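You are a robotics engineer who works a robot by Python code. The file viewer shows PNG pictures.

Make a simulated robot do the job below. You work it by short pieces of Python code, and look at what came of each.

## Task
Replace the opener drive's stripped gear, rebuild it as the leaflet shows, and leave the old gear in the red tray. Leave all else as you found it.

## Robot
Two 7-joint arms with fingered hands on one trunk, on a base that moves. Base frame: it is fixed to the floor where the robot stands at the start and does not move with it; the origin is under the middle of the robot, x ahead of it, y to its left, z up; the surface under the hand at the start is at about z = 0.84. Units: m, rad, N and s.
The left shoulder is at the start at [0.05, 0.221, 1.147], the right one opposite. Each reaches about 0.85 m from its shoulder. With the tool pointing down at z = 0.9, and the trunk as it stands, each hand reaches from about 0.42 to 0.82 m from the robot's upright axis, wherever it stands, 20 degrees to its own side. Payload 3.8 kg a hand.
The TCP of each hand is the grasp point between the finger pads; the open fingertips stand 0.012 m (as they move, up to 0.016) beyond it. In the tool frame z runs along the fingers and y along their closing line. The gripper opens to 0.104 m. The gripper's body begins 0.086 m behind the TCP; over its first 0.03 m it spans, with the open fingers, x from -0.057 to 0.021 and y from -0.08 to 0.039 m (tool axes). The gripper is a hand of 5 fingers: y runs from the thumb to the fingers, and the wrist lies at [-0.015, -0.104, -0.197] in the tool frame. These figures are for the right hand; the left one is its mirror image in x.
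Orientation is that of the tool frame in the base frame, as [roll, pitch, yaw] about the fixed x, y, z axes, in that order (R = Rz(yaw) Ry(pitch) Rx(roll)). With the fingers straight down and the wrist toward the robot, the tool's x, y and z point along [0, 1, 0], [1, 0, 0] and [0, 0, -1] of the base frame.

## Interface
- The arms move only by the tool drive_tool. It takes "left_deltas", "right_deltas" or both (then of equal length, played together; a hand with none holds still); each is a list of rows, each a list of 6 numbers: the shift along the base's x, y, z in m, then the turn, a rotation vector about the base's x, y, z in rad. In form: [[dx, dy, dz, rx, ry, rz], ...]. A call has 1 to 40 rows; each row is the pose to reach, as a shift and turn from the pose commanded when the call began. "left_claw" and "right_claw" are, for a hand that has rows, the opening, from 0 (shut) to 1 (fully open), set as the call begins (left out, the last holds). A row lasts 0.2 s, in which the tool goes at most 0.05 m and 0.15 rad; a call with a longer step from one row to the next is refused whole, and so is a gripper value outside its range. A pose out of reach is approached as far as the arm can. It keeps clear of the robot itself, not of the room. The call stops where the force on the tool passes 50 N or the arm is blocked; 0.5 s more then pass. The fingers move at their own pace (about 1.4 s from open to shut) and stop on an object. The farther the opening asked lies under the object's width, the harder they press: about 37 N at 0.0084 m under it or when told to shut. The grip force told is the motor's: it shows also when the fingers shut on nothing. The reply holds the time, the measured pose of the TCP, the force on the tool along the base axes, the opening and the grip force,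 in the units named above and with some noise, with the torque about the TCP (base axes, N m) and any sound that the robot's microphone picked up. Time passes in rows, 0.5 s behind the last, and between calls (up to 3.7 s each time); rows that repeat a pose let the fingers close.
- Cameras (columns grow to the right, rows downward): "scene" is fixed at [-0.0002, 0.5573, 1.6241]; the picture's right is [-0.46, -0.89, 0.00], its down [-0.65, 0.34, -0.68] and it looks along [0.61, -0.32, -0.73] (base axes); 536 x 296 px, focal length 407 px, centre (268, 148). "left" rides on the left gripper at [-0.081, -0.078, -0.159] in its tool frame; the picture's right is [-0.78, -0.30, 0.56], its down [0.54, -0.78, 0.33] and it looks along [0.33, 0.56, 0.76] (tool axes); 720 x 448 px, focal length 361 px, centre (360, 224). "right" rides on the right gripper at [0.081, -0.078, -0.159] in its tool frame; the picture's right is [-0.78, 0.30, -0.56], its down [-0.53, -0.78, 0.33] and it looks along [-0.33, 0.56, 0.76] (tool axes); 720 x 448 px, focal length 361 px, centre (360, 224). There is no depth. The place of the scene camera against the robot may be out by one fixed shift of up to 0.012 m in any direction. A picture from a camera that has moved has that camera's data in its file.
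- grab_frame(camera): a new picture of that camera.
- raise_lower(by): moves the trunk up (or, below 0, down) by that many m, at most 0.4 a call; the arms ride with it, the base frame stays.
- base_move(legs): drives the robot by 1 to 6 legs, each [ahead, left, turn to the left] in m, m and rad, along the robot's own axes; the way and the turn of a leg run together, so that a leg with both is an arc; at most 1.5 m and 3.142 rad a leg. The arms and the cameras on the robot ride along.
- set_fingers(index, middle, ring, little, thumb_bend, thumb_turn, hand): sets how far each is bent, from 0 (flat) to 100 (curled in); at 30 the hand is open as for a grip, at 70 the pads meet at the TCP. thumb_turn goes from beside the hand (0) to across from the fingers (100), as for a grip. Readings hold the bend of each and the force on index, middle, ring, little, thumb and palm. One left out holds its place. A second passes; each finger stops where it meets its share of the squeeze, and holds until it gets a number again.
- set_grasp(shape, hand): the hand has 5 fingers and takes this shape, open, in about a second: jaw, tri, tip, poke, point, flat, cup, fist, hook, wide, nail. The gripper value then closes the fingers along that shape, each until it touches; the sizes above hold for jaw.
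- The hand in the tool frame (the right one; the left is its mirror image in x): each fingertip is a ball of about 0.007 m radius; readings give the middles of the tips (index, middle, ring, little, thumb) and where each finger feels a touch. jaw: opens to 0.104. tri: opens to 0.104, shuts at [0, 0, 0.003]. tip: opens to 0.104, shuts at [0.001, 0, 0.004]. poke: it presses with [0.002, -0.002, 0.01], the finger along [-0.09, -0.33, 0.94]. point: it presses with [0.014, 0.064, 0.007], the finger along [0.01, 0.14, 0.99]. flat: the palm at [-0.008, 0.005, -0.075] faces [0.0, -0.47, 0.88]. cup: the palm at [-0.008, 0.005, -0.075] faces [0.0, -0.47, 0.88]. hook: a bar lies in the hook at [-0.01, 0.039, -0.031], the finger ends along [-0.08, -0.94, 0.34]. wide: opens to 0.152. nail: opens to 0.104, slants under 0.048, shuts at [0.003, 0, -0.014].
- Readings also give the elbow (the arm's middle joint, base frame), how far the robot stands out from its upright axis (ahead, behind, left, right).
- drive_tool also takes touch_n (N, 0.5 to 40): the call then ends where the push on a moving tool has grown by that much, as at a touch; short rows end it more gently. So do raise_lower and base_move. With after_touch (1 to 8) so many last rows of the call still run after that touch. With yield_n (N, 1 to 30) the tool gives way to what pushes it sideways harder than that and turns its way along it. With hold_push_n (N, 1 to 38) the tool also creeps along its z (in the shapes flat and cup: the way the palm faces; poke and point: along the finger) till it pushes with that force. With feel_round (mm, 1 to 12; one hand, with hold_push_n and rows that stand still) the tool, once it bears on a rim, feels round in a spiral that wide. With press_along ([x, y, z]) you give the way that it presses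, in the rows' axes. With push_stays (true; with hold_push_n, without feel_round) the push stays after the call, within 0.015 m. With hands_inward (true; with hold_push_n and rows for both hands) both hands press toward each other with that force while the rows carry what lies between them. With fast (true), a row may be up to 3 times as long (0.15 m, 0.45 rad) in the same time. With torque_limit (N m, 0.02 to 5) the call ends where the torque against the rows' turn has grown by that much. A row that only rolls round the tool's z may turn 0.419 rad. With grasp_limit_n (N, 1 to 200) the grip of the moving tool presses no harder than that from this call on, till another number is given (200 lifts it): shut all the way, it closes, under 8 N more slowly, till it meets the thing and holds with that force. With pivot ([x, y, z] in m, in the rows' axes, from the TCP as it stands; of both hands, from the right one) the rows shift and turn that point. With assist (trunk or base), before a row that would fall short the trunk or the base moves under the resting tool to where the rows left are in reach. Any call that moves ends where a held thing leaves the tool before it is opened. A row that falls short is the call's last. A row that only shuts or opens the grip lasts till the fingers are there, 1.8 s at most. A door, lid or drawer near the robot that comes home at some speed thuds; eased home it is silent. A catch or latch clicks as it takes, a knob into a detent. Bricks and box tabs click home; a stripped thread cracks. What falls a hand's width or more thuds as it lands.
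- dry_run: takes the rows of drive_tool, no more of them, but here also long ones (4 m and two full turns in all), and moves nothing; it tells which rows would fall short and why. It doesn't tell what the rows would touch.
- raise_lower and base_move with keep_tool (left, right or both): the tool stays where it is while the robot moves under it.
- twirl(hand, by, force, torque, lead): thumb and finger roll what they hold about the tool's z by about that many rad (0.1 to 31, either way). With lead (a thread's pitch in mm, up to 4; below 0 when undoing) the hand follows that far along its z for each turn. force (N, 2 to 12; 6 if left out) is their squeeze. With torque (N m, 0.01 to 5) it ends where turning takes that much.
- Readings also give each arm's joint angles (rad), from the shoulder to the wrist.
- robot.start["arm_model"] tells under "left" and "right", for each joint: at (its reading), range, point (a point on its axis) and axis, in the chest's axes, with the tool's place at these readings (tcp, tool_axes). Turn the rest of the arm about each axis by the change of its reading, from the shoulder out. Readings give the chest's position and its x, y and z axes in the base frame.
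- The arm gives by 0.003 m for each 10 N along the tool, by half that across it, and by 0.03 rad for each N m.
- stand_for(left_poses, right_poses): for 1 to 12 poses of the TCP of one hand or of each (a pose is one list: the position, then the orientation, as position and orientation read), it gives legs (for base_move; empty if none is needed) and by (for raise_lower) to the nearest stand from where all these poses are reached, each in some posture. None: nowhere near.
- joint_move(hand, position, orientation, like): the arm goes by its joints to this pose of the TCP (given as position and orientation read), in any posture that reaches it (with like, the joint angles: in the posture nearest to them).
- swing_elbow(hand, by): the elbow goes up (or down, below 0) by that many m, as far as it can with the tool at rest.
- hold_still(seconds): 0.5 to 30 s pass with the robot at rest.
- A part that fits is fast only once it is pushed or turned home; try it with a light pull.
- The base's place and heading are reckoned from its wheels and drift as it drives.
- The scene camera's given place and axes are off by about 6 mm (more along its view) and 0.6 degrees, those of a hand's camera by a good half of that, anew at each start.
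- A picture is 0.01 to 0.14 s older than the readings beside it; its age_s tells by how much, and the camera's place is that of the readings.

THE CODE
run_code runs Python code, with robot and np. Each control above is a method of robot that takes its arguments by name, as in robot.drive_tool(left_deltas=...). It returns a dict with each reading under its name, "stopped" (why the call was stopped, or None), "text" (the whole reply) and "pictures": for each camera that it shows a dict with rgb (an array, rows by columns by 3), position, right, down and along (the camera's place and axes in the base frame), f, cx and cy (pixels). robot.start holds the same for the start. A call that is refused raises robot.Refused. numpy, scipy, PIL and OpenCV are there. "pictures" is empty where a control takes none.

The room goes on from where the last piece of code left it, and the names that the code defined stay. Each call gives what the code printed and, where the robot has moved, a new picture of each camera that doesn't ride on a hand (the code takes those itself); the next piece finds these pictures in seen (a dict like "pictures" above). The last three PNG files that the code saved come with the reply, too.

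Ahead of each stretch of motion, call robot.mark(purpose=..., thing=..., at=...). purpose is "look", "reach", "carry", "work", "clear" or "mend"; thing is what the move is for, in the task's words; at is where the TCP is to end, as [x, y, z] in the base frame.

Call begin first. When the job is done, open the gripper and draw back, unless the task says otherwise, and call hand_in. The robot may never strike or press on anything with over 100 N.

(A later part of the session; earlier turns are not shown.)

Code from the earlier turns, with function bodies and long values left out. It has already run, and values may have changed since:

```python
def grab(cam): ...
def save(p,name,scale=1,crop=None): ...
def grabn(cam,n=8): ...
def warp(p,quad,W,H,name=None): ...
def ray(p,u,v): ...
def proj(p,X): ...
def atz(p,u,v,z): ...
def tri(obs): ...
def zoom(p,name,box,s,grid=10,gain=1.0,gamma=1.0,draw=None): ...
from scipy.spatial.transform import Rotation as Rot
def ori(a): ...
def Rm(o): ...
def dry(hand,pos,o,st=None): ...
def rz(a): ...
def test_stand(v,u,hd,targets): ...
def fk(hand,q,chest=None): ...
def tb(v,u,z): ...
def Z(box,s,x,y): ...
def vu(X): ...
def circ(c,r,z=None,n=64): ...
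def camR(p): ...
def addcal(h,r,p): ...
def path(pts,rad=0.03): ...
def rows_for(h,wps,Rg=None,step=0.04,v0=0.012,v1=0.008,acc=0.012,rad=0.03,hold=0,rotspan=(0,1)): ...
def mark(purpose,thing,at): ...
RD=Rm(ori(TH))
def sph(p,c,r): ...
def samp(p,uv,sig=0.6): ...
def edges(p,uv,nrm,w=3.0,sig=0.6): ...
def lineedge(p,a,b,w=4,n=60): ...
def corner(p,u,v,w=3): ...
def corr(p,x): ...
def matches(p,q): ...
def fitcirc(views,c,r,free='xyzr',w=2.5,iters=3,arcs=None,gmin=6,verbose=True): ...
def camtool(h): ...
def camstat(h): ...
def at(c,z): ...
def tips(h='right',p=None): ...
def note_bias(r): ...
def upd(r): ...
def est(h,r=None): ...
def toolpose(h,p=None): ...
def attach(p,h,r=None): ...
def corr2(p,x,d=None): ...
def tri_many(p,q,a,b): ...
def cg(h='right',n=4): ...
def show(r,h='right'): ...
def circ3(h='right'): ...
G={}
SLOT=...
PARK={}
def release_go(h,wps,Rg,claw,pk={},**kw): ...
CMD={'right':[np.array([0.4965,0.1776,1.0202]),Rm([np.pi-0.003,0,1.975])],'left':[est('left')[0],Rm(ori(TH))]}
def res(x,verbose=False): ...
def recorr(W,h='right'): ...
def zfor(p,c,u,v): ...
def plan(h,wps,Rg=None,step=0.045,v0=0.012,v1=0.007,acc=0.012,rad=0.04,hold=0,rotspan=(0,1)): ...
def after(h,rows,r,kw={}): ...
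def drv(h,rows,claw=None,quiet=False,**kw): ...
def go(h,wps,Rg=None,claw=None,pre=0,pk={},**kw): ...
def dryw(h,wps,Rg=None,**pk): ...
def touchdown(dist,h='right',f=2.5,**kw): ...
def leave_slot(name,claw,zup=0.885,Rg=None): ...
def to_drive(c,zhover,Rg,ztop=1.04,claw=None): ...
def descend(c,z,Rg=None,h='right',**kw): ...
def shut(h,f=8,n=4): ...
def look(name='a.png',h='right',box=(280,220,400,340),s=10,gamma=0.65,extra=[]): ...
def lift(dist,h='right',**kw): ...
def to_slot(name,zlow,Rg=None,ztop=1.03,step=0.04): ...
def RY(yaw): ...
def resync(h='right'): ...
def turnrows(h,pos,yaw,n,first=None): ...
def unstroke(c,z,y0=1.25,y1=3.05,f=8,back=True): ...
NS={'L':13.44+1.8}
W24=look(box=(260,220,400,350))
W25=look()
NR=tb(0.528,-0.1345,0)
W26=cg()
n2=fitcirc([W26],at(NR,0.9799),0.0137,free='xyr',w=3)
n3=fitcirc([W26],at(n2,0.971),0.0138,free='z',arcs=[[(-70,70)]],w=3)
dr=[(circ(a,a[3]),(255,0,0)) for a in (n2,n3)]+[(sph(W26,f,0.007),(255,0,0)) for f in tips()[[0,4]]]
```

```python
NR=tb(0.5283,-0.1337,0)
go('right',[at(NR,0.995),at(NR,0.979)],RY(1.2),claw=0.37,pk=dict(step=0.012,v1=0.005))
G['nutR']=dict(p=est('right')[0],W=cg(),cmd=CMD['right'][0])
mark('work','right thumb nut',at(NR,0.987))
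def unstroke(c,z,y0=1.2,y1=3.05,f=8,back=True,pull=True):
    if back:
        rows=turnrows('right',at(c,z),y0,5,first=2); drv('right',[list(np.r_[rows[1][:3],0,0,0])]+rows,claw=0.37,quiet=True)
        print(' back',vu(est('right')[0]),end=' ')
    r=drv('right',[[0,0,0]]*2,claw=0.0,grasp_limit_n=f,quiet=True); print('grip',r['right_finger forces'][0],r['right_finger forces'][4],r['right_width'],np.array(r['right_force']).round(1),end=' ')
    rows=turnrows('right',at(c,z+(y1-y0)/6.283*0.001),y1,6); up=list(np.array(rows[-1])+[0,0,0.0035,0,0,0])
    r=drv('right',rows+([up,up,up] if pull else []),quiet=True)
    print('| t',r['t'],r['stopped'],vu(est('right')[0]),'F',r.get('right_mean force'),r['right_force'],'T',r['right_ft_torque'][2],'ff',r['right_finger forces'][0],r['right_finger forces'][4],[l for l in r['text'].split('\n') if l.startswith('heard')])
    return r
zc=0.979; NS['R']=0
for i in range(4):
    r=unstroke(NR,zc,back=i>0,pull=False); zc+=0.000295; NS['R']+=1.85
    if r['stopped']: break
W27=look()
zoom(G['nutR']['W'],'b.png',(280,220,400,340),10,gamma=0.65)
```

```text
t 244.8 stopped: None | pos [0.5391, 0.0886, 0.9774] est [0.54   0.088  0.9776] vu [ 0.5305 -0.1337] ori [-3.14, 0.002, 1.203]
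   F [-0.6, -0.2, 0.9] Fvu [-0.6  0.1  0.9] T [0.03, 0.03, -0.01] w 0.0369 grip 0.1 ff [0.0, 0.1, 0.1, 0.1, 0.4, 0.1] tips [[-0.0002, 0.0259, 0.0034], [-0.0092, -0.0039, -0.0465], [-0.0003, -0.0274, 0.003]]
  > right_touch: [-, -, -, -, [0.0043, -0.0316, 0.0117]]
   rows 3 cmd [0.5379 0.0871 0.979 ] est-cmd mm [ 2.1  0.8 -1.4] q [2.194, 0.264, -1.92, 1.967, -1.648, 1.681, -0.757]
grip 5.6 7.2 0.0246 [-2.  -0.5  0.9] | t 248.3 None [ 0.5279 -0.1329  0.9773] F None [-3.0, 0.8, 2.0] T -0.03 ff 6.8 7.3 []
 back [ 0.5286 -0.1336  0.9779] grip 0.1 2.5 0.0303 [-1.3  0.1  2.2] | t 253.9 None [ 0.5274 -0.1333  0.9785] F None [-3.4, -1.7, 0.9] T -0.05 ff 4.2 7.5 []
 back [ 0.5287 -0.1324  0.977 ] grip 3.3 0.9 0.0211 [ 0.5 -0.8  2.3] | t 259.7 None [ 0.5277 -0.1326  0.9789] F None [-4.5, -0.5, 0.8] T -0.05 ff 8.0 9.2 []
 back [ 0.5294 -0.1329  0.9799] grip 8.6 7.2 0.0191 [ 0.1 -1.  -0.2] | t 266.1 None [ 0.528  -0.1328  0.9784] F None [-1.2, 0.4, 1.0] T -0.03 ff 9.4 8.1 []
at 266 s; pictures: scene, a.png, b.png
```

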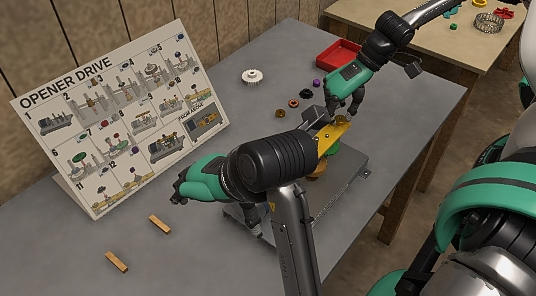

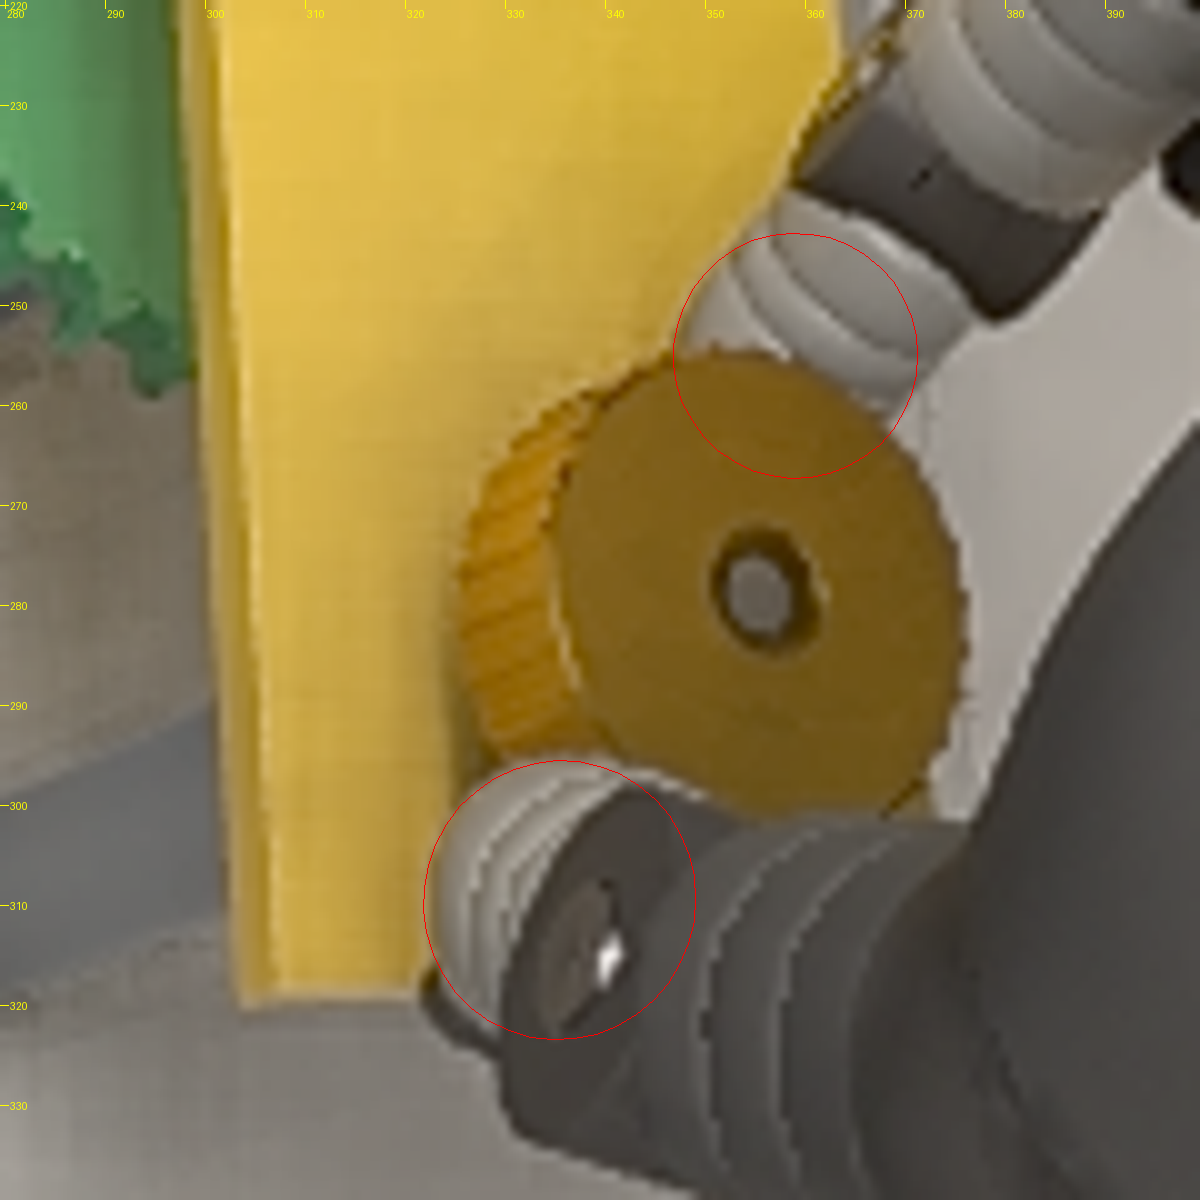

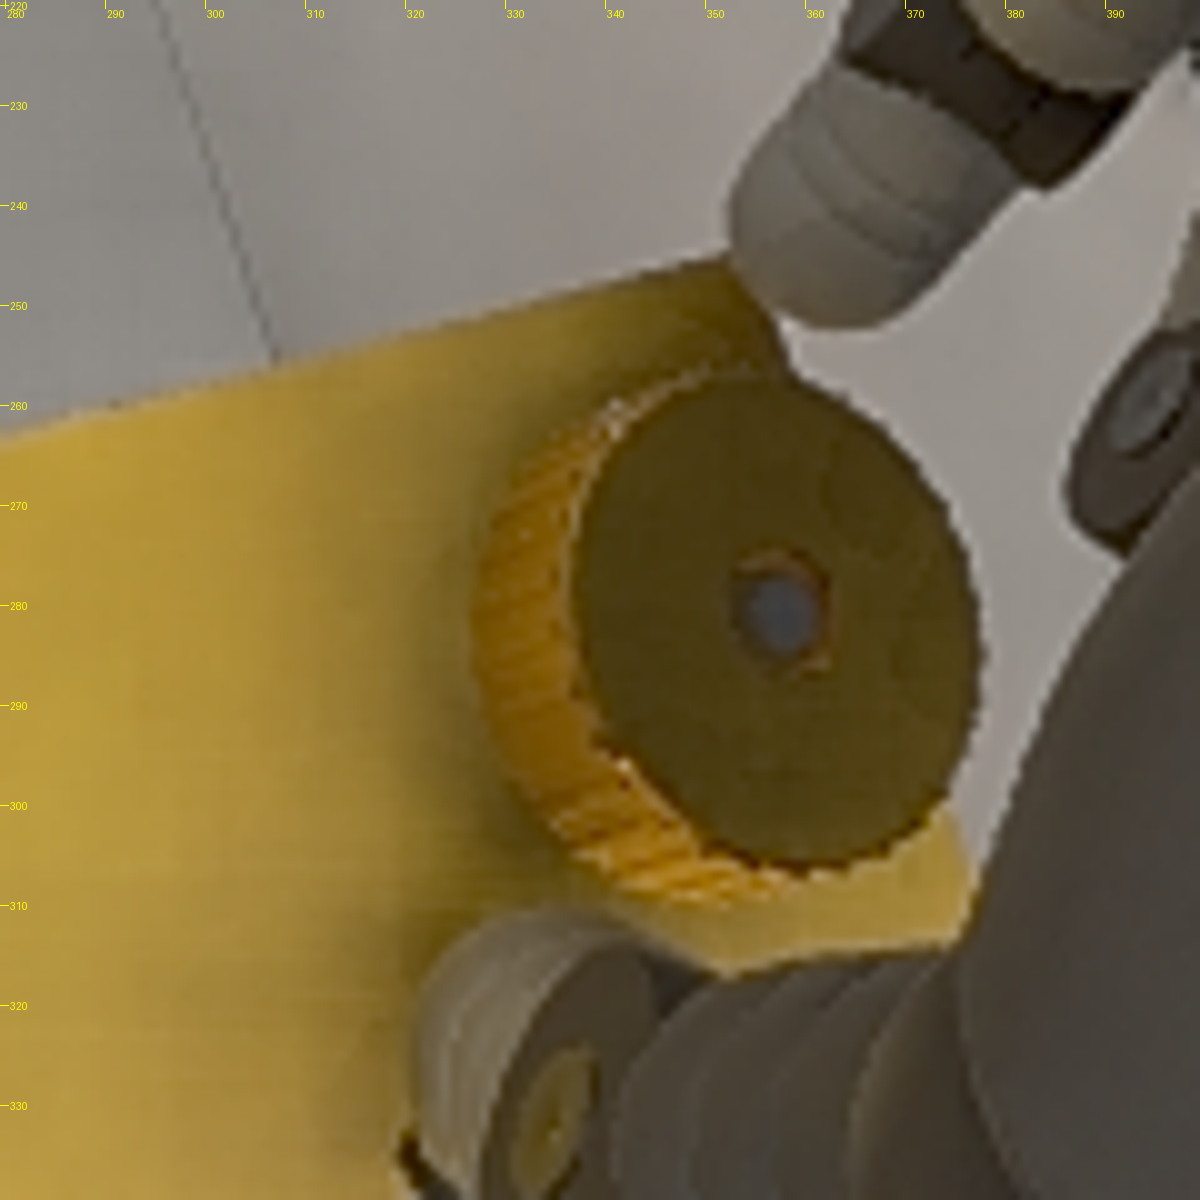

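```python
zc+=0.001
for i in range(14):
    pull=NS['R']>21
    r=unstroke(NR,zc,pull=pull); zc+=0.000295; NS['R']+=1.85
    if r['stopped'] or (pull and r['right_mean force'][2]>-1.5): break
print(NS,zc)
W27=look()
```

```text
back [ 0.5302 -0.133   0.9802] grip 7.4 7.2 0.0231 [0.7 1.1 0.2] | t 272.0 None [ 0.5278 -0.1327  0.9794] F None [-1.4, 1.0, -2.2] T -0.02 ff 7.8 6.4 []
 back [ 0.5286 -0.1323  0.9796] grip 7.0 7.3 0.0216 [ 0.4  1.  -0.1] | t 279.2 None [ 0.5268 -0.1321  0.9801] F None [-4.1, 0.8, -0.1] T -0.01 ff 8.2 9.0 []
 back [ 0.5273 -0.1346  0.9804] grip 7.3 7.8 0.0207 [-0.7  0.2 -1.1] | t 285.1 None [ 0.5279 -0.1326  0.9813] F None [-2.5, 0.7, -0.3] T -0.03 ff 8.1 7.8 []
 back [ 0.528  -0.1329  0.9806] grip 8.8 7.5 0.0215 [ 1.6 -1.   1.2] | t 291.0 None [ 0.5286 -0.1335  0.9805] F None [-1.3, 2.5, 0.6] T -0.05 ff 8.4 6.0 []
 back [ 0.5268 -0.1329  0.9804] grip 7.7 6.5 0.0225 [ 0.5 -0.6 -0.1] | t 296.8 None [ 0.5281 -0.1332  0.9798] F None [-2.0, 1.5, 0.1] T -0.06 ff 7.6 7.1 []
 back [ 0.5279 -0.1348  0.981 ] grip 6.9 7.5 0.023 [-1.2  0.5  0.7] | t 303.0 None [ 0.5276 -0.134   0.9816] F None [-1.7, 0.8, -0.3] T -0.06 ff 7.5 6.7 []
 back [ 0.5268 -0.1327  0.9816] grip 8.3 7.1 0.0206 [ 1.  -0.5  0.3] | t 309.0 None [ 0.5285 -0.1329  0.9812] F None [-0.4, -1.0, -0.3] T -0.02 ff 6.7 7.4 []
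 back [ 0.5289 -0.1327  0.9831] grip 7.1 6.4 0.0249 [ 0.1 -1.8  0. ] | t 315.1 None [ 0.5278 -0.1335  0.9817] F None [-0.8, 0.2, 1.0] T -0.03 ff 7.0 6.8 []
 back [ 0.5288 -0.1342  0.9818] grip 7.6 7.1 0.021 [-0.1 -1.5  0.4] | t 321.5 None [ 0.5273 -0.1329  0.9837] F [-0.36, 2.87, -4.46] [-1.9, 2.9, -4.5] T -0.03 ff 8.5 5.7 []
 back [ 0.5282 -0.1342  0.9833] grip 3.8 4.4 0.0237 [-0.1  1.1 -0.4] | t 327.0 None [ 0.5274 -0.1334  0.9837] F [-1.78, 2.11, -3.75] [-1.7, 2.5, -4.3] T -0.03 ff 8.4 6.2 []
 back [ 0.5283 -0.1346  0.9832] grip 7.5 6.6 0.021 [ 1.1 -1.9 -0.2] | t 332.8 None [ 0.5276 -0.133   0.9857] F [-0.41, 1.83, -0.91] [-0.3, 1.1, -0.2] T -0.02 ff 4.6 3.0 []
{'L': 27.840000000000003, 'R': 27.750000000000007} 0.9844250000000007
at 333 s; pictures: scene, a.png
```

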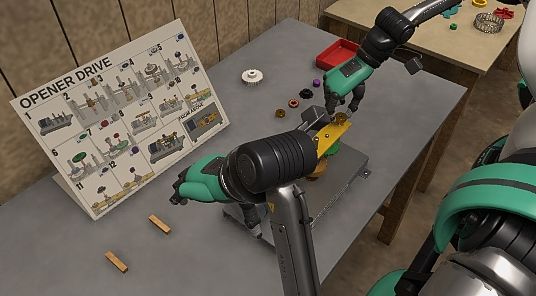

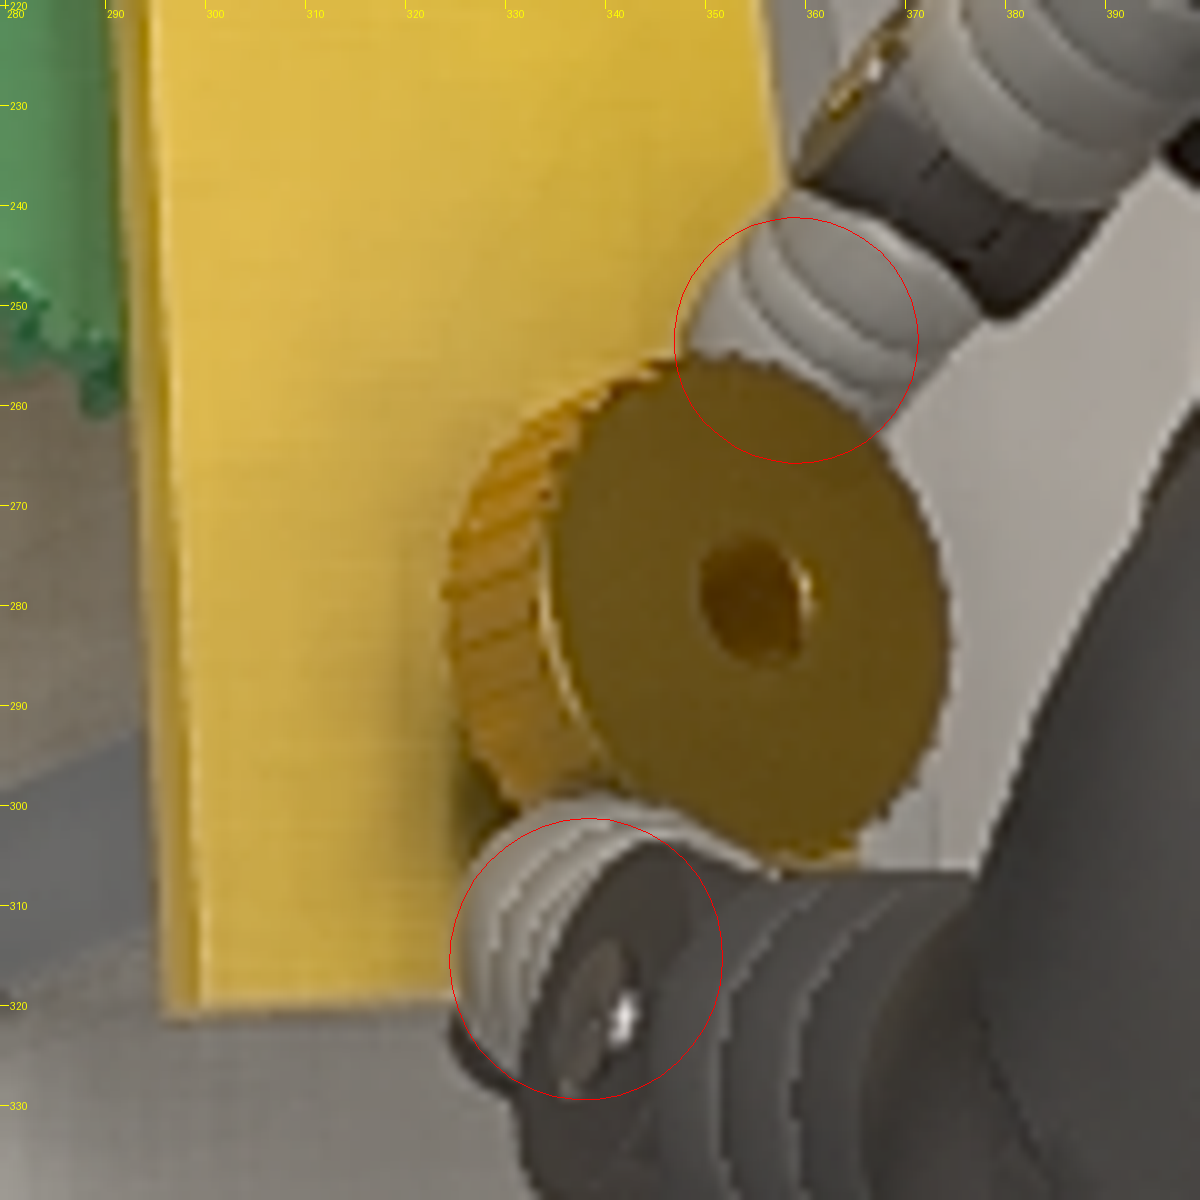

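```python
mark('carry','right thumb nut',at(SLOT['nutR'],0.856))
lift(0.03)
W28=look(box=(260,220,400,350))
```

```text
t 334.2 stopped: None | pos [0.5358, 0.0882, 1.0176] est [0.536  0.0886 1.0168] vu [ 0.5271 -0.1315] ori [3.141, 0.001, 3.051]
   F [-0.9, -0.4, -0.5] Fvu [-1.  -0.  -0.5] T [0.01, 0.04, 0.03] w 0.0215 grip 4.5 ff [3.1, 0.0, 0.1, 0.1, 3.2, 0.1] tips [[0.0005, 0.017, 0.0035], [-0.0093, -0.0035, -0.0565], [0.0, -0.0221, 0.0024]]
  > right_touch: [[-0.0012, 0.0111, 0.0036], -, -, -, [0.0011, -0.0166, 0.0023]]
   rows 4 cmd [0.5379 0.0871 1.0179] est-cmd mm [-2.   1.5 -1.1] q [2.103, 0.834, -1.792, 2.101, -1.431, 0.869, -2.936]
at 334 s; pictures: scene, a.png
```

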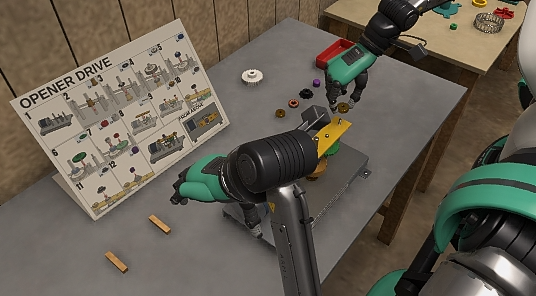

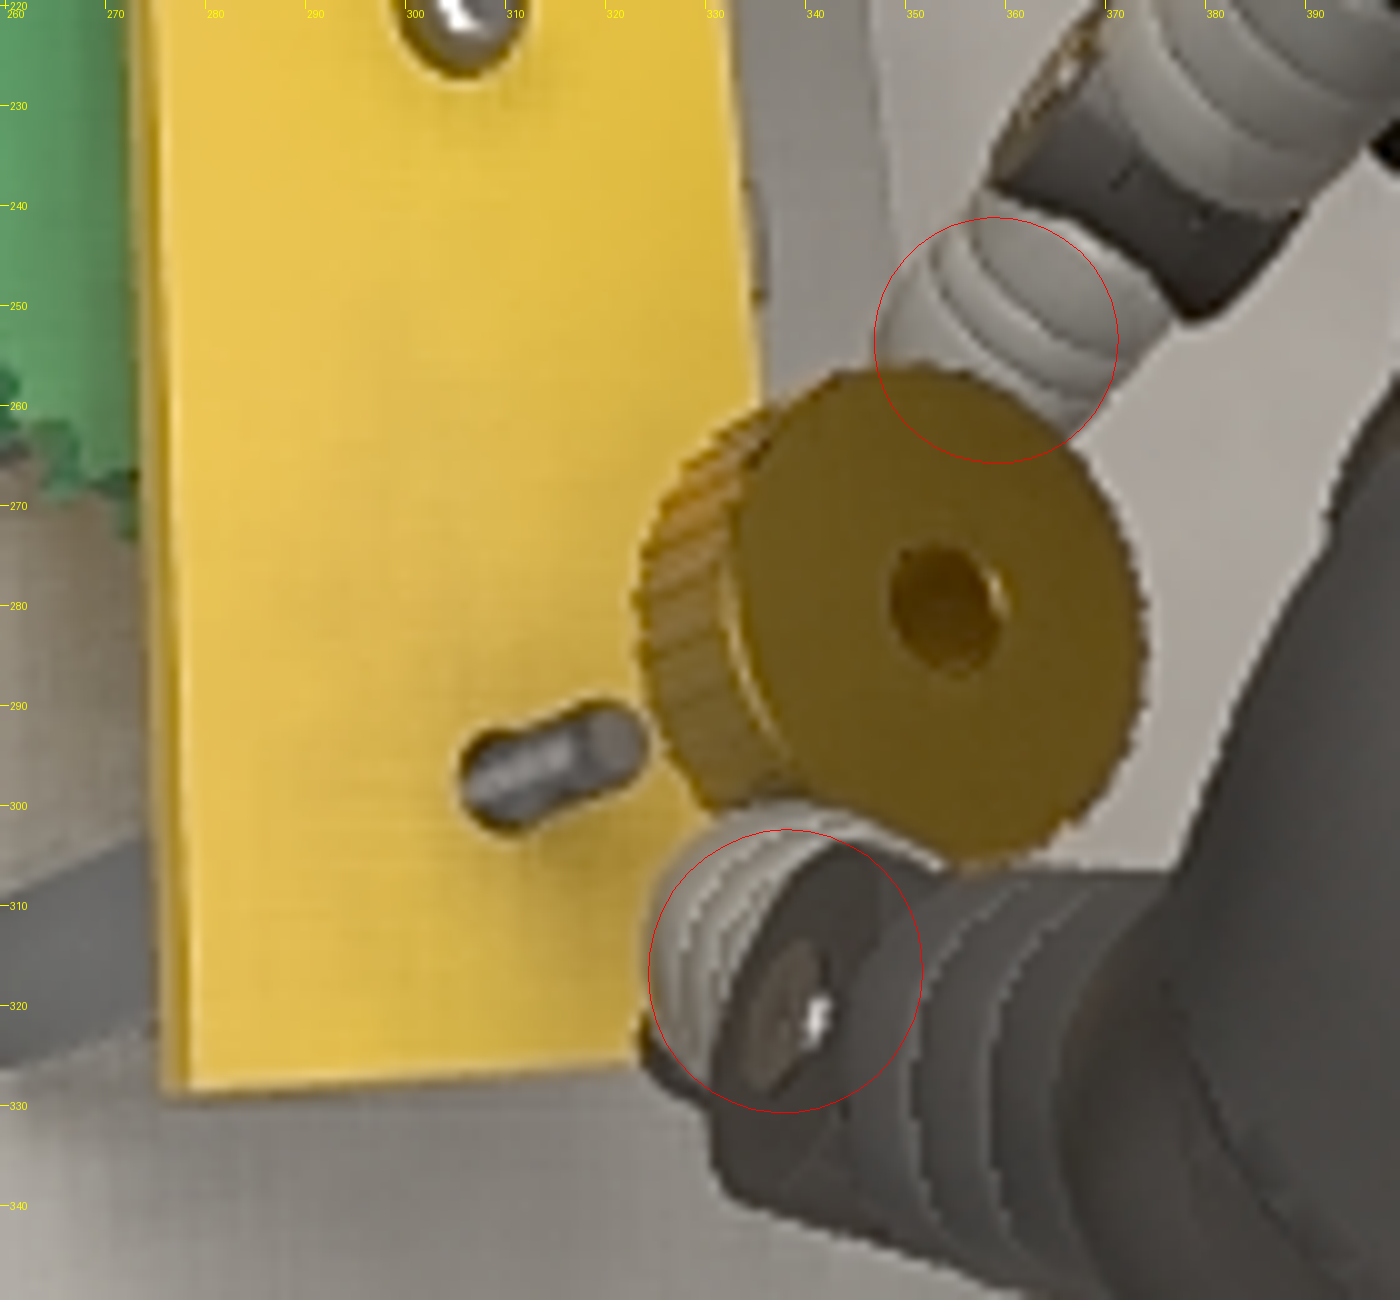

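```python
to_slot('nutR',0.868,RD,ztop=1.015,step=0.03)
r=touchdown(0.018)
W29=look()
PARK['nutR']=dict(p=est('right')[0],W=W29,cmd=CMD['right'][0])
if r['stopped']:
    PARK['nutR']['W2']=leave_slot('right thumb nut',0.42)
    save(PARK['nutR']['W2'],'b.png',2)
```

```text
t 337.4 stopped: None | pos [0.7343, -0.0843, 0.8671] est [ 0.7343 -0.0843  0.8671] vu [ 0.6404 -0.369 ] ori [-3.14, 0.001, 1.98]
   F [-0.2, -0.2, -1.8] Fvu [-0.3 -0.1 -1.8] T [-0.03, 0.01, 0.0] w 0.0208 grip 6.2 ff [6.2, 0.0, 0.0, 0.0, 6.3, 0.0] tips [[-0.0003, 0.0158, 0.0039], [-0.0076, -0.0013, -0.058], [0.0024, -0.0207, 0.0031]]
  > right_touch: [[0.0005, 0.0111, 0.0046], -, -, -, [0.0016, -0.016, 0.0029]]
   rows 14 cmd [ 0.7343 -0.0854  0.868 ] est-cmd mm [ 0.   1.1 -0.9] q [1.922, 1.138, -2.065, 1.953, -2.199, 0.871, -2.04]
t 339.1 stopped: stopped in row 5 (right hand): the force on the tool changed by as much as was asked; the commanded pose now lies on the row's line, as far along as the tool got | pos [0.7348, -0.0846, 0.8532] est [ 0.7347 -0.0842  0.8531] vu [ 0.6408 -0.3691] ori [3.14, -0.001, 1.98]
   F [0.2, -0.9, -0.2] Fvu [-0.2 -0.9 -0.2] T [0.01, -0.01, -0.02] w 0.0216 grip 8.2 ff [7.2, 0.1, 0.0, 0.0, 7.1, 0.1] tips [[0.0006, 0.0153, 0.0034], [-0.0096, -0.0016, -0.0585], [-0.0004, -0.0204, 0.0033]]
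  > right_touch: [[0.0004, 0.0114, 0.004], -, -, -, [0.0012, -0.0153, 0.0028]]
  > stopped in row 5 (right hand): the force on the tool changed by as much as was asked; the commanded pose now lies on the row's line, as far along as the tool got
   rows 5 cmd [ 0.7343 -0.0854  0.8541] est-cmd mm [ 0.4  1.2 -0.9] q [1.887, 1.127, -2.068, 1.939, -2.238, 0.846, -2.016]
at 341 s; pictures: scene, a.png, b.png
```

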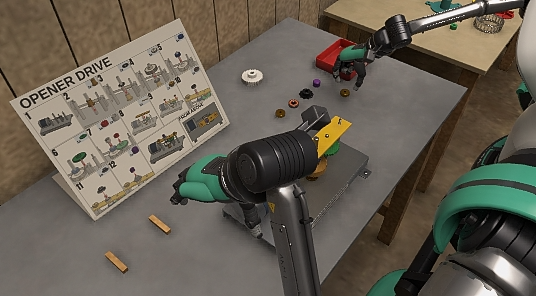

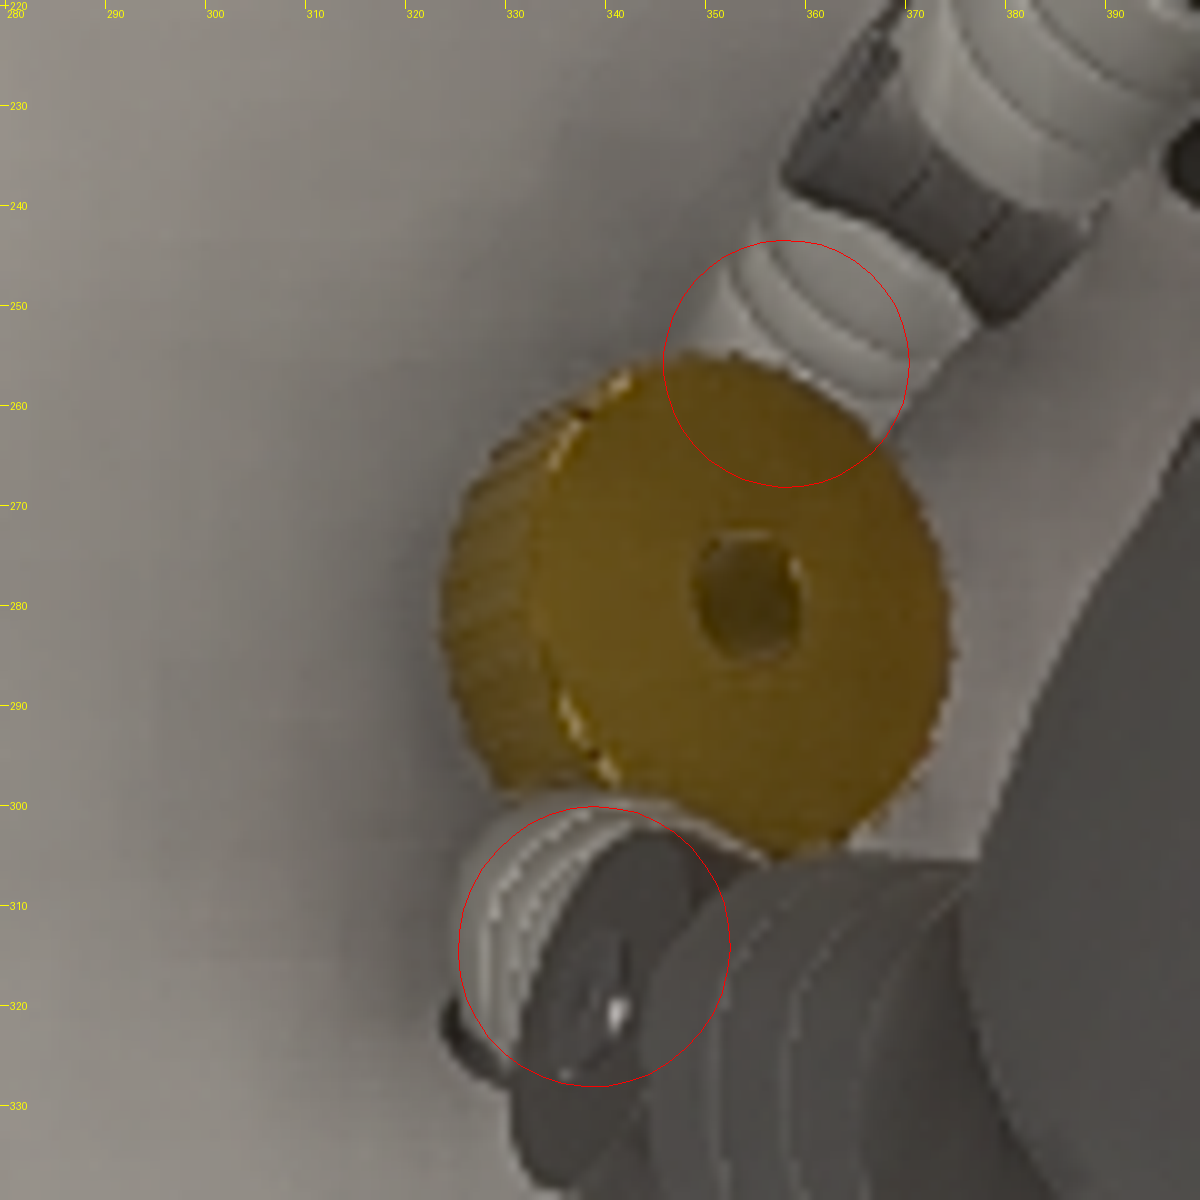

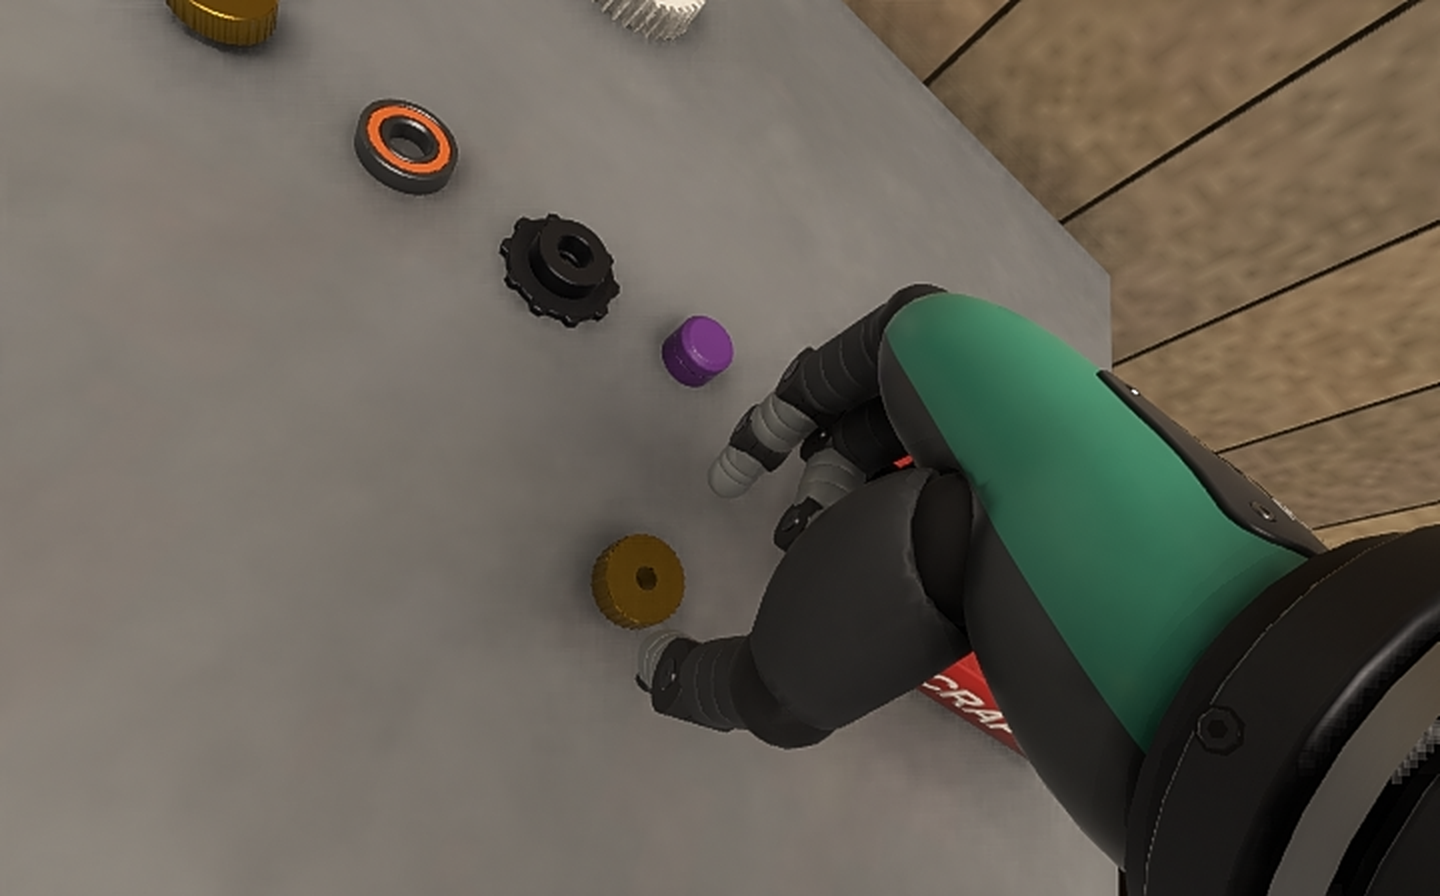

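```python
BR=tb(0.5277,-0.047,0)
mark('reach','yellow bridge',at(BR,0.966))
r=upd(robot.set_grasp(shape='tri',hand='left'));show(r,'left');print(r['left_fingertips'])
LA=attach(grabn('left',6),'left')
resync('left'); CMD['left'][1]=RD.copy()
RTL=RD@Rot.from_euler('x',-0.025).as_matrix()
p=CMD['left'][0]
wps=[at(BR+(p-BR)*0.15,1.07),at(BR,1.05),at(BR,1.02)]
if dryw('left',wps+[at(BR,0.966)],RTL):
    go('left',wps,RTL,claw=0.62,pk=dict(step=0.045,rad=0.05,v1=0.005))
    LB=attach(grabn('left',6),'left'); save(LB,'a.png',2)
```

```text
t 342.1 stopped: None | pos [0.3397, 0.4464, 1.1143] est [0.3417 0.4474 1.1136] vu [0.4913 0.2749] ori [-3.141, 0.0, 1.977]
   F [-0.5, 0.4, 0.1] Fvu [-0.3  0.6  0.1] T [0.01, -0.01, 0.0] w 0.102 grip 0.0 ff [0.0, 0.0, 0.1, 0.0, 0.0, 0.0] tips [[-0.0081, 0.0578, 0.0023], [0.0086, 0.0596, 0.0047], [0.0002, -0.0593, 0.0016]]
[[-0.0081, 0.0578, 0.0023], [0.0086, 0.0596, 0.0047], [0.025, -0.0077, -0.05], [0.0372, -0.0084, -0.0563], [0.0002, -0.0593, 0.0016]]
t 345.0 stopped: None | pos [0.5006, 0.1662, 1.0208] est [0.5006 0.1662 1.0208] vu [ 0.5254 -0.0463] ori [3.121, -0.001, 1.98]
   F [0.6, 0.8, -0.3] Fvu [ 0.9  0.5 -0.3] T [-0.01, -0.02, 0.0] w 0.0637 grip 0.1 ff [0.0, 0.0, 0.1, 0.0, 0.0, 0.0] tips [[-0.0091, 0.0385, 0.0045], [0.0097, 0.039, 0.0037], [0.001, -0.04, 0.0027]]
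   rows 12 cmd [0.503  0.1664 1.02  ] est-cmd mm [-2.4 -0.2  0.8] q [-0.586, 2.492, 1.016, 2.304, 1.372, -1.145, 1.656]
at 345 s; pictures: scene, a.png
```

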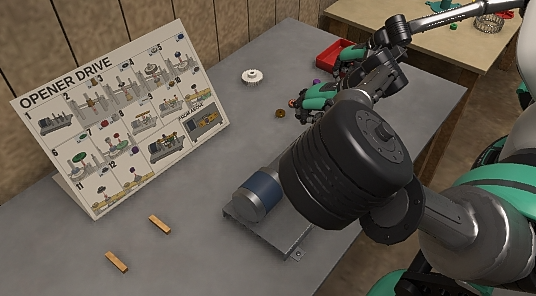

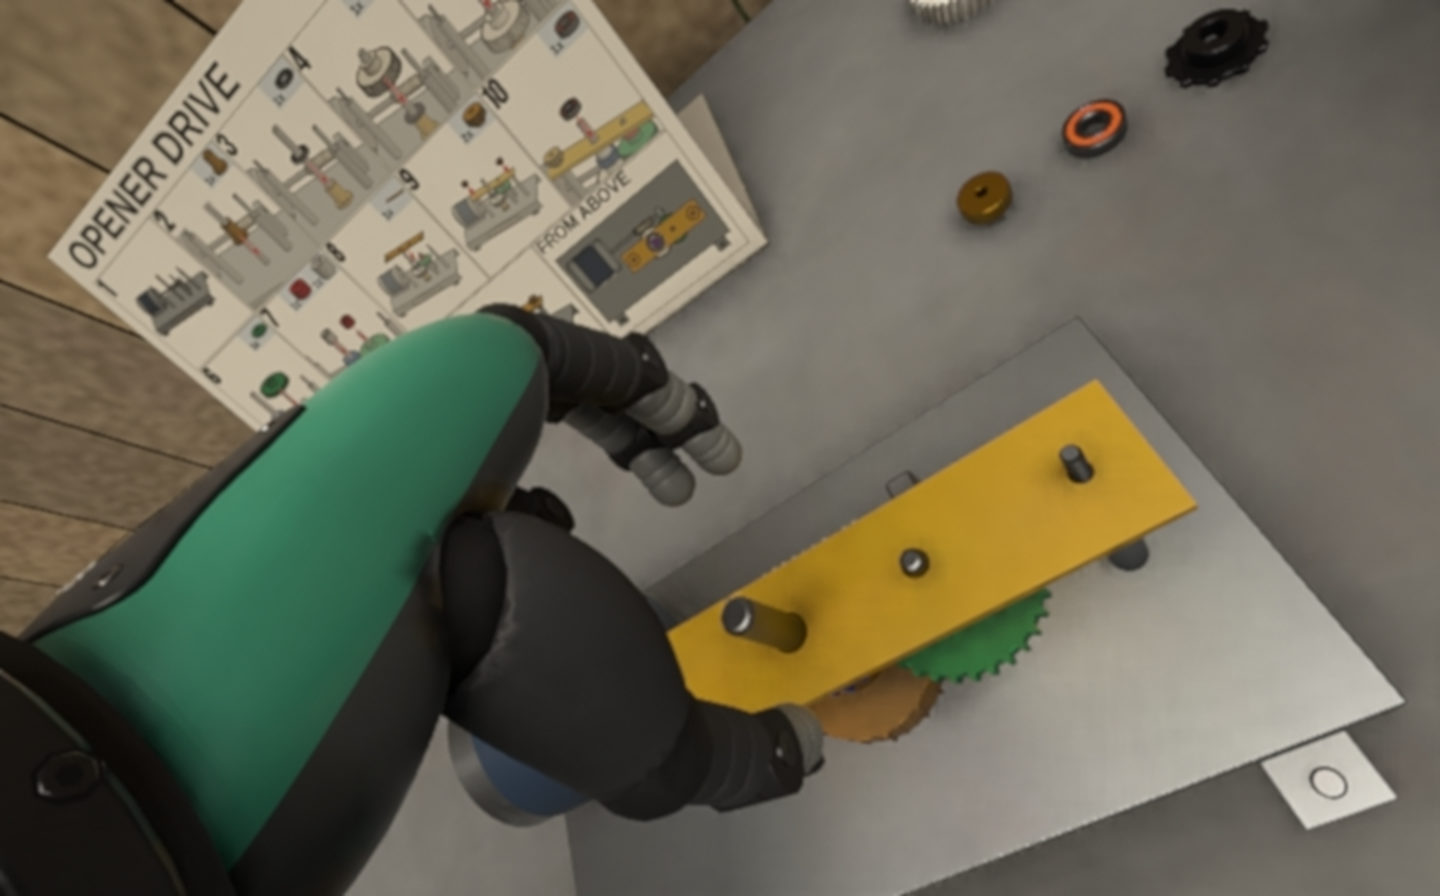

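```python
zoom(LB,'a.png',(300,180,480,400),6,gamma=0.8)
zoom(LB,'b.png',(490,150,620,290),8,gamma=0.8)
zoom(LA,'c.png',(320,160,450,448),4,gamma=0.8)
print(LA['ft'],LB['ft'])
```

```text
[[-0.0081  0.0578  0.0023]
 [ 0.0086  0.0596  0.0047]
 [ 0.025  -0.0077 -0.05  ]
 [ 0.0372 -0.0084 -0.0563]
 [ 0.0002 -0.0593  0.0016]] [[-0.0091  0.0385  0.0045]
 [ 0.0097  0.039   0.0037]
 [ 0.0255 -0.0073 -0.0545]
 [ 0.0364 -0.0079 -0.0624]
 [ 0.001  -0.04    0.0027]]
at 345 s; pictures: a.png, b.png, c.png
```

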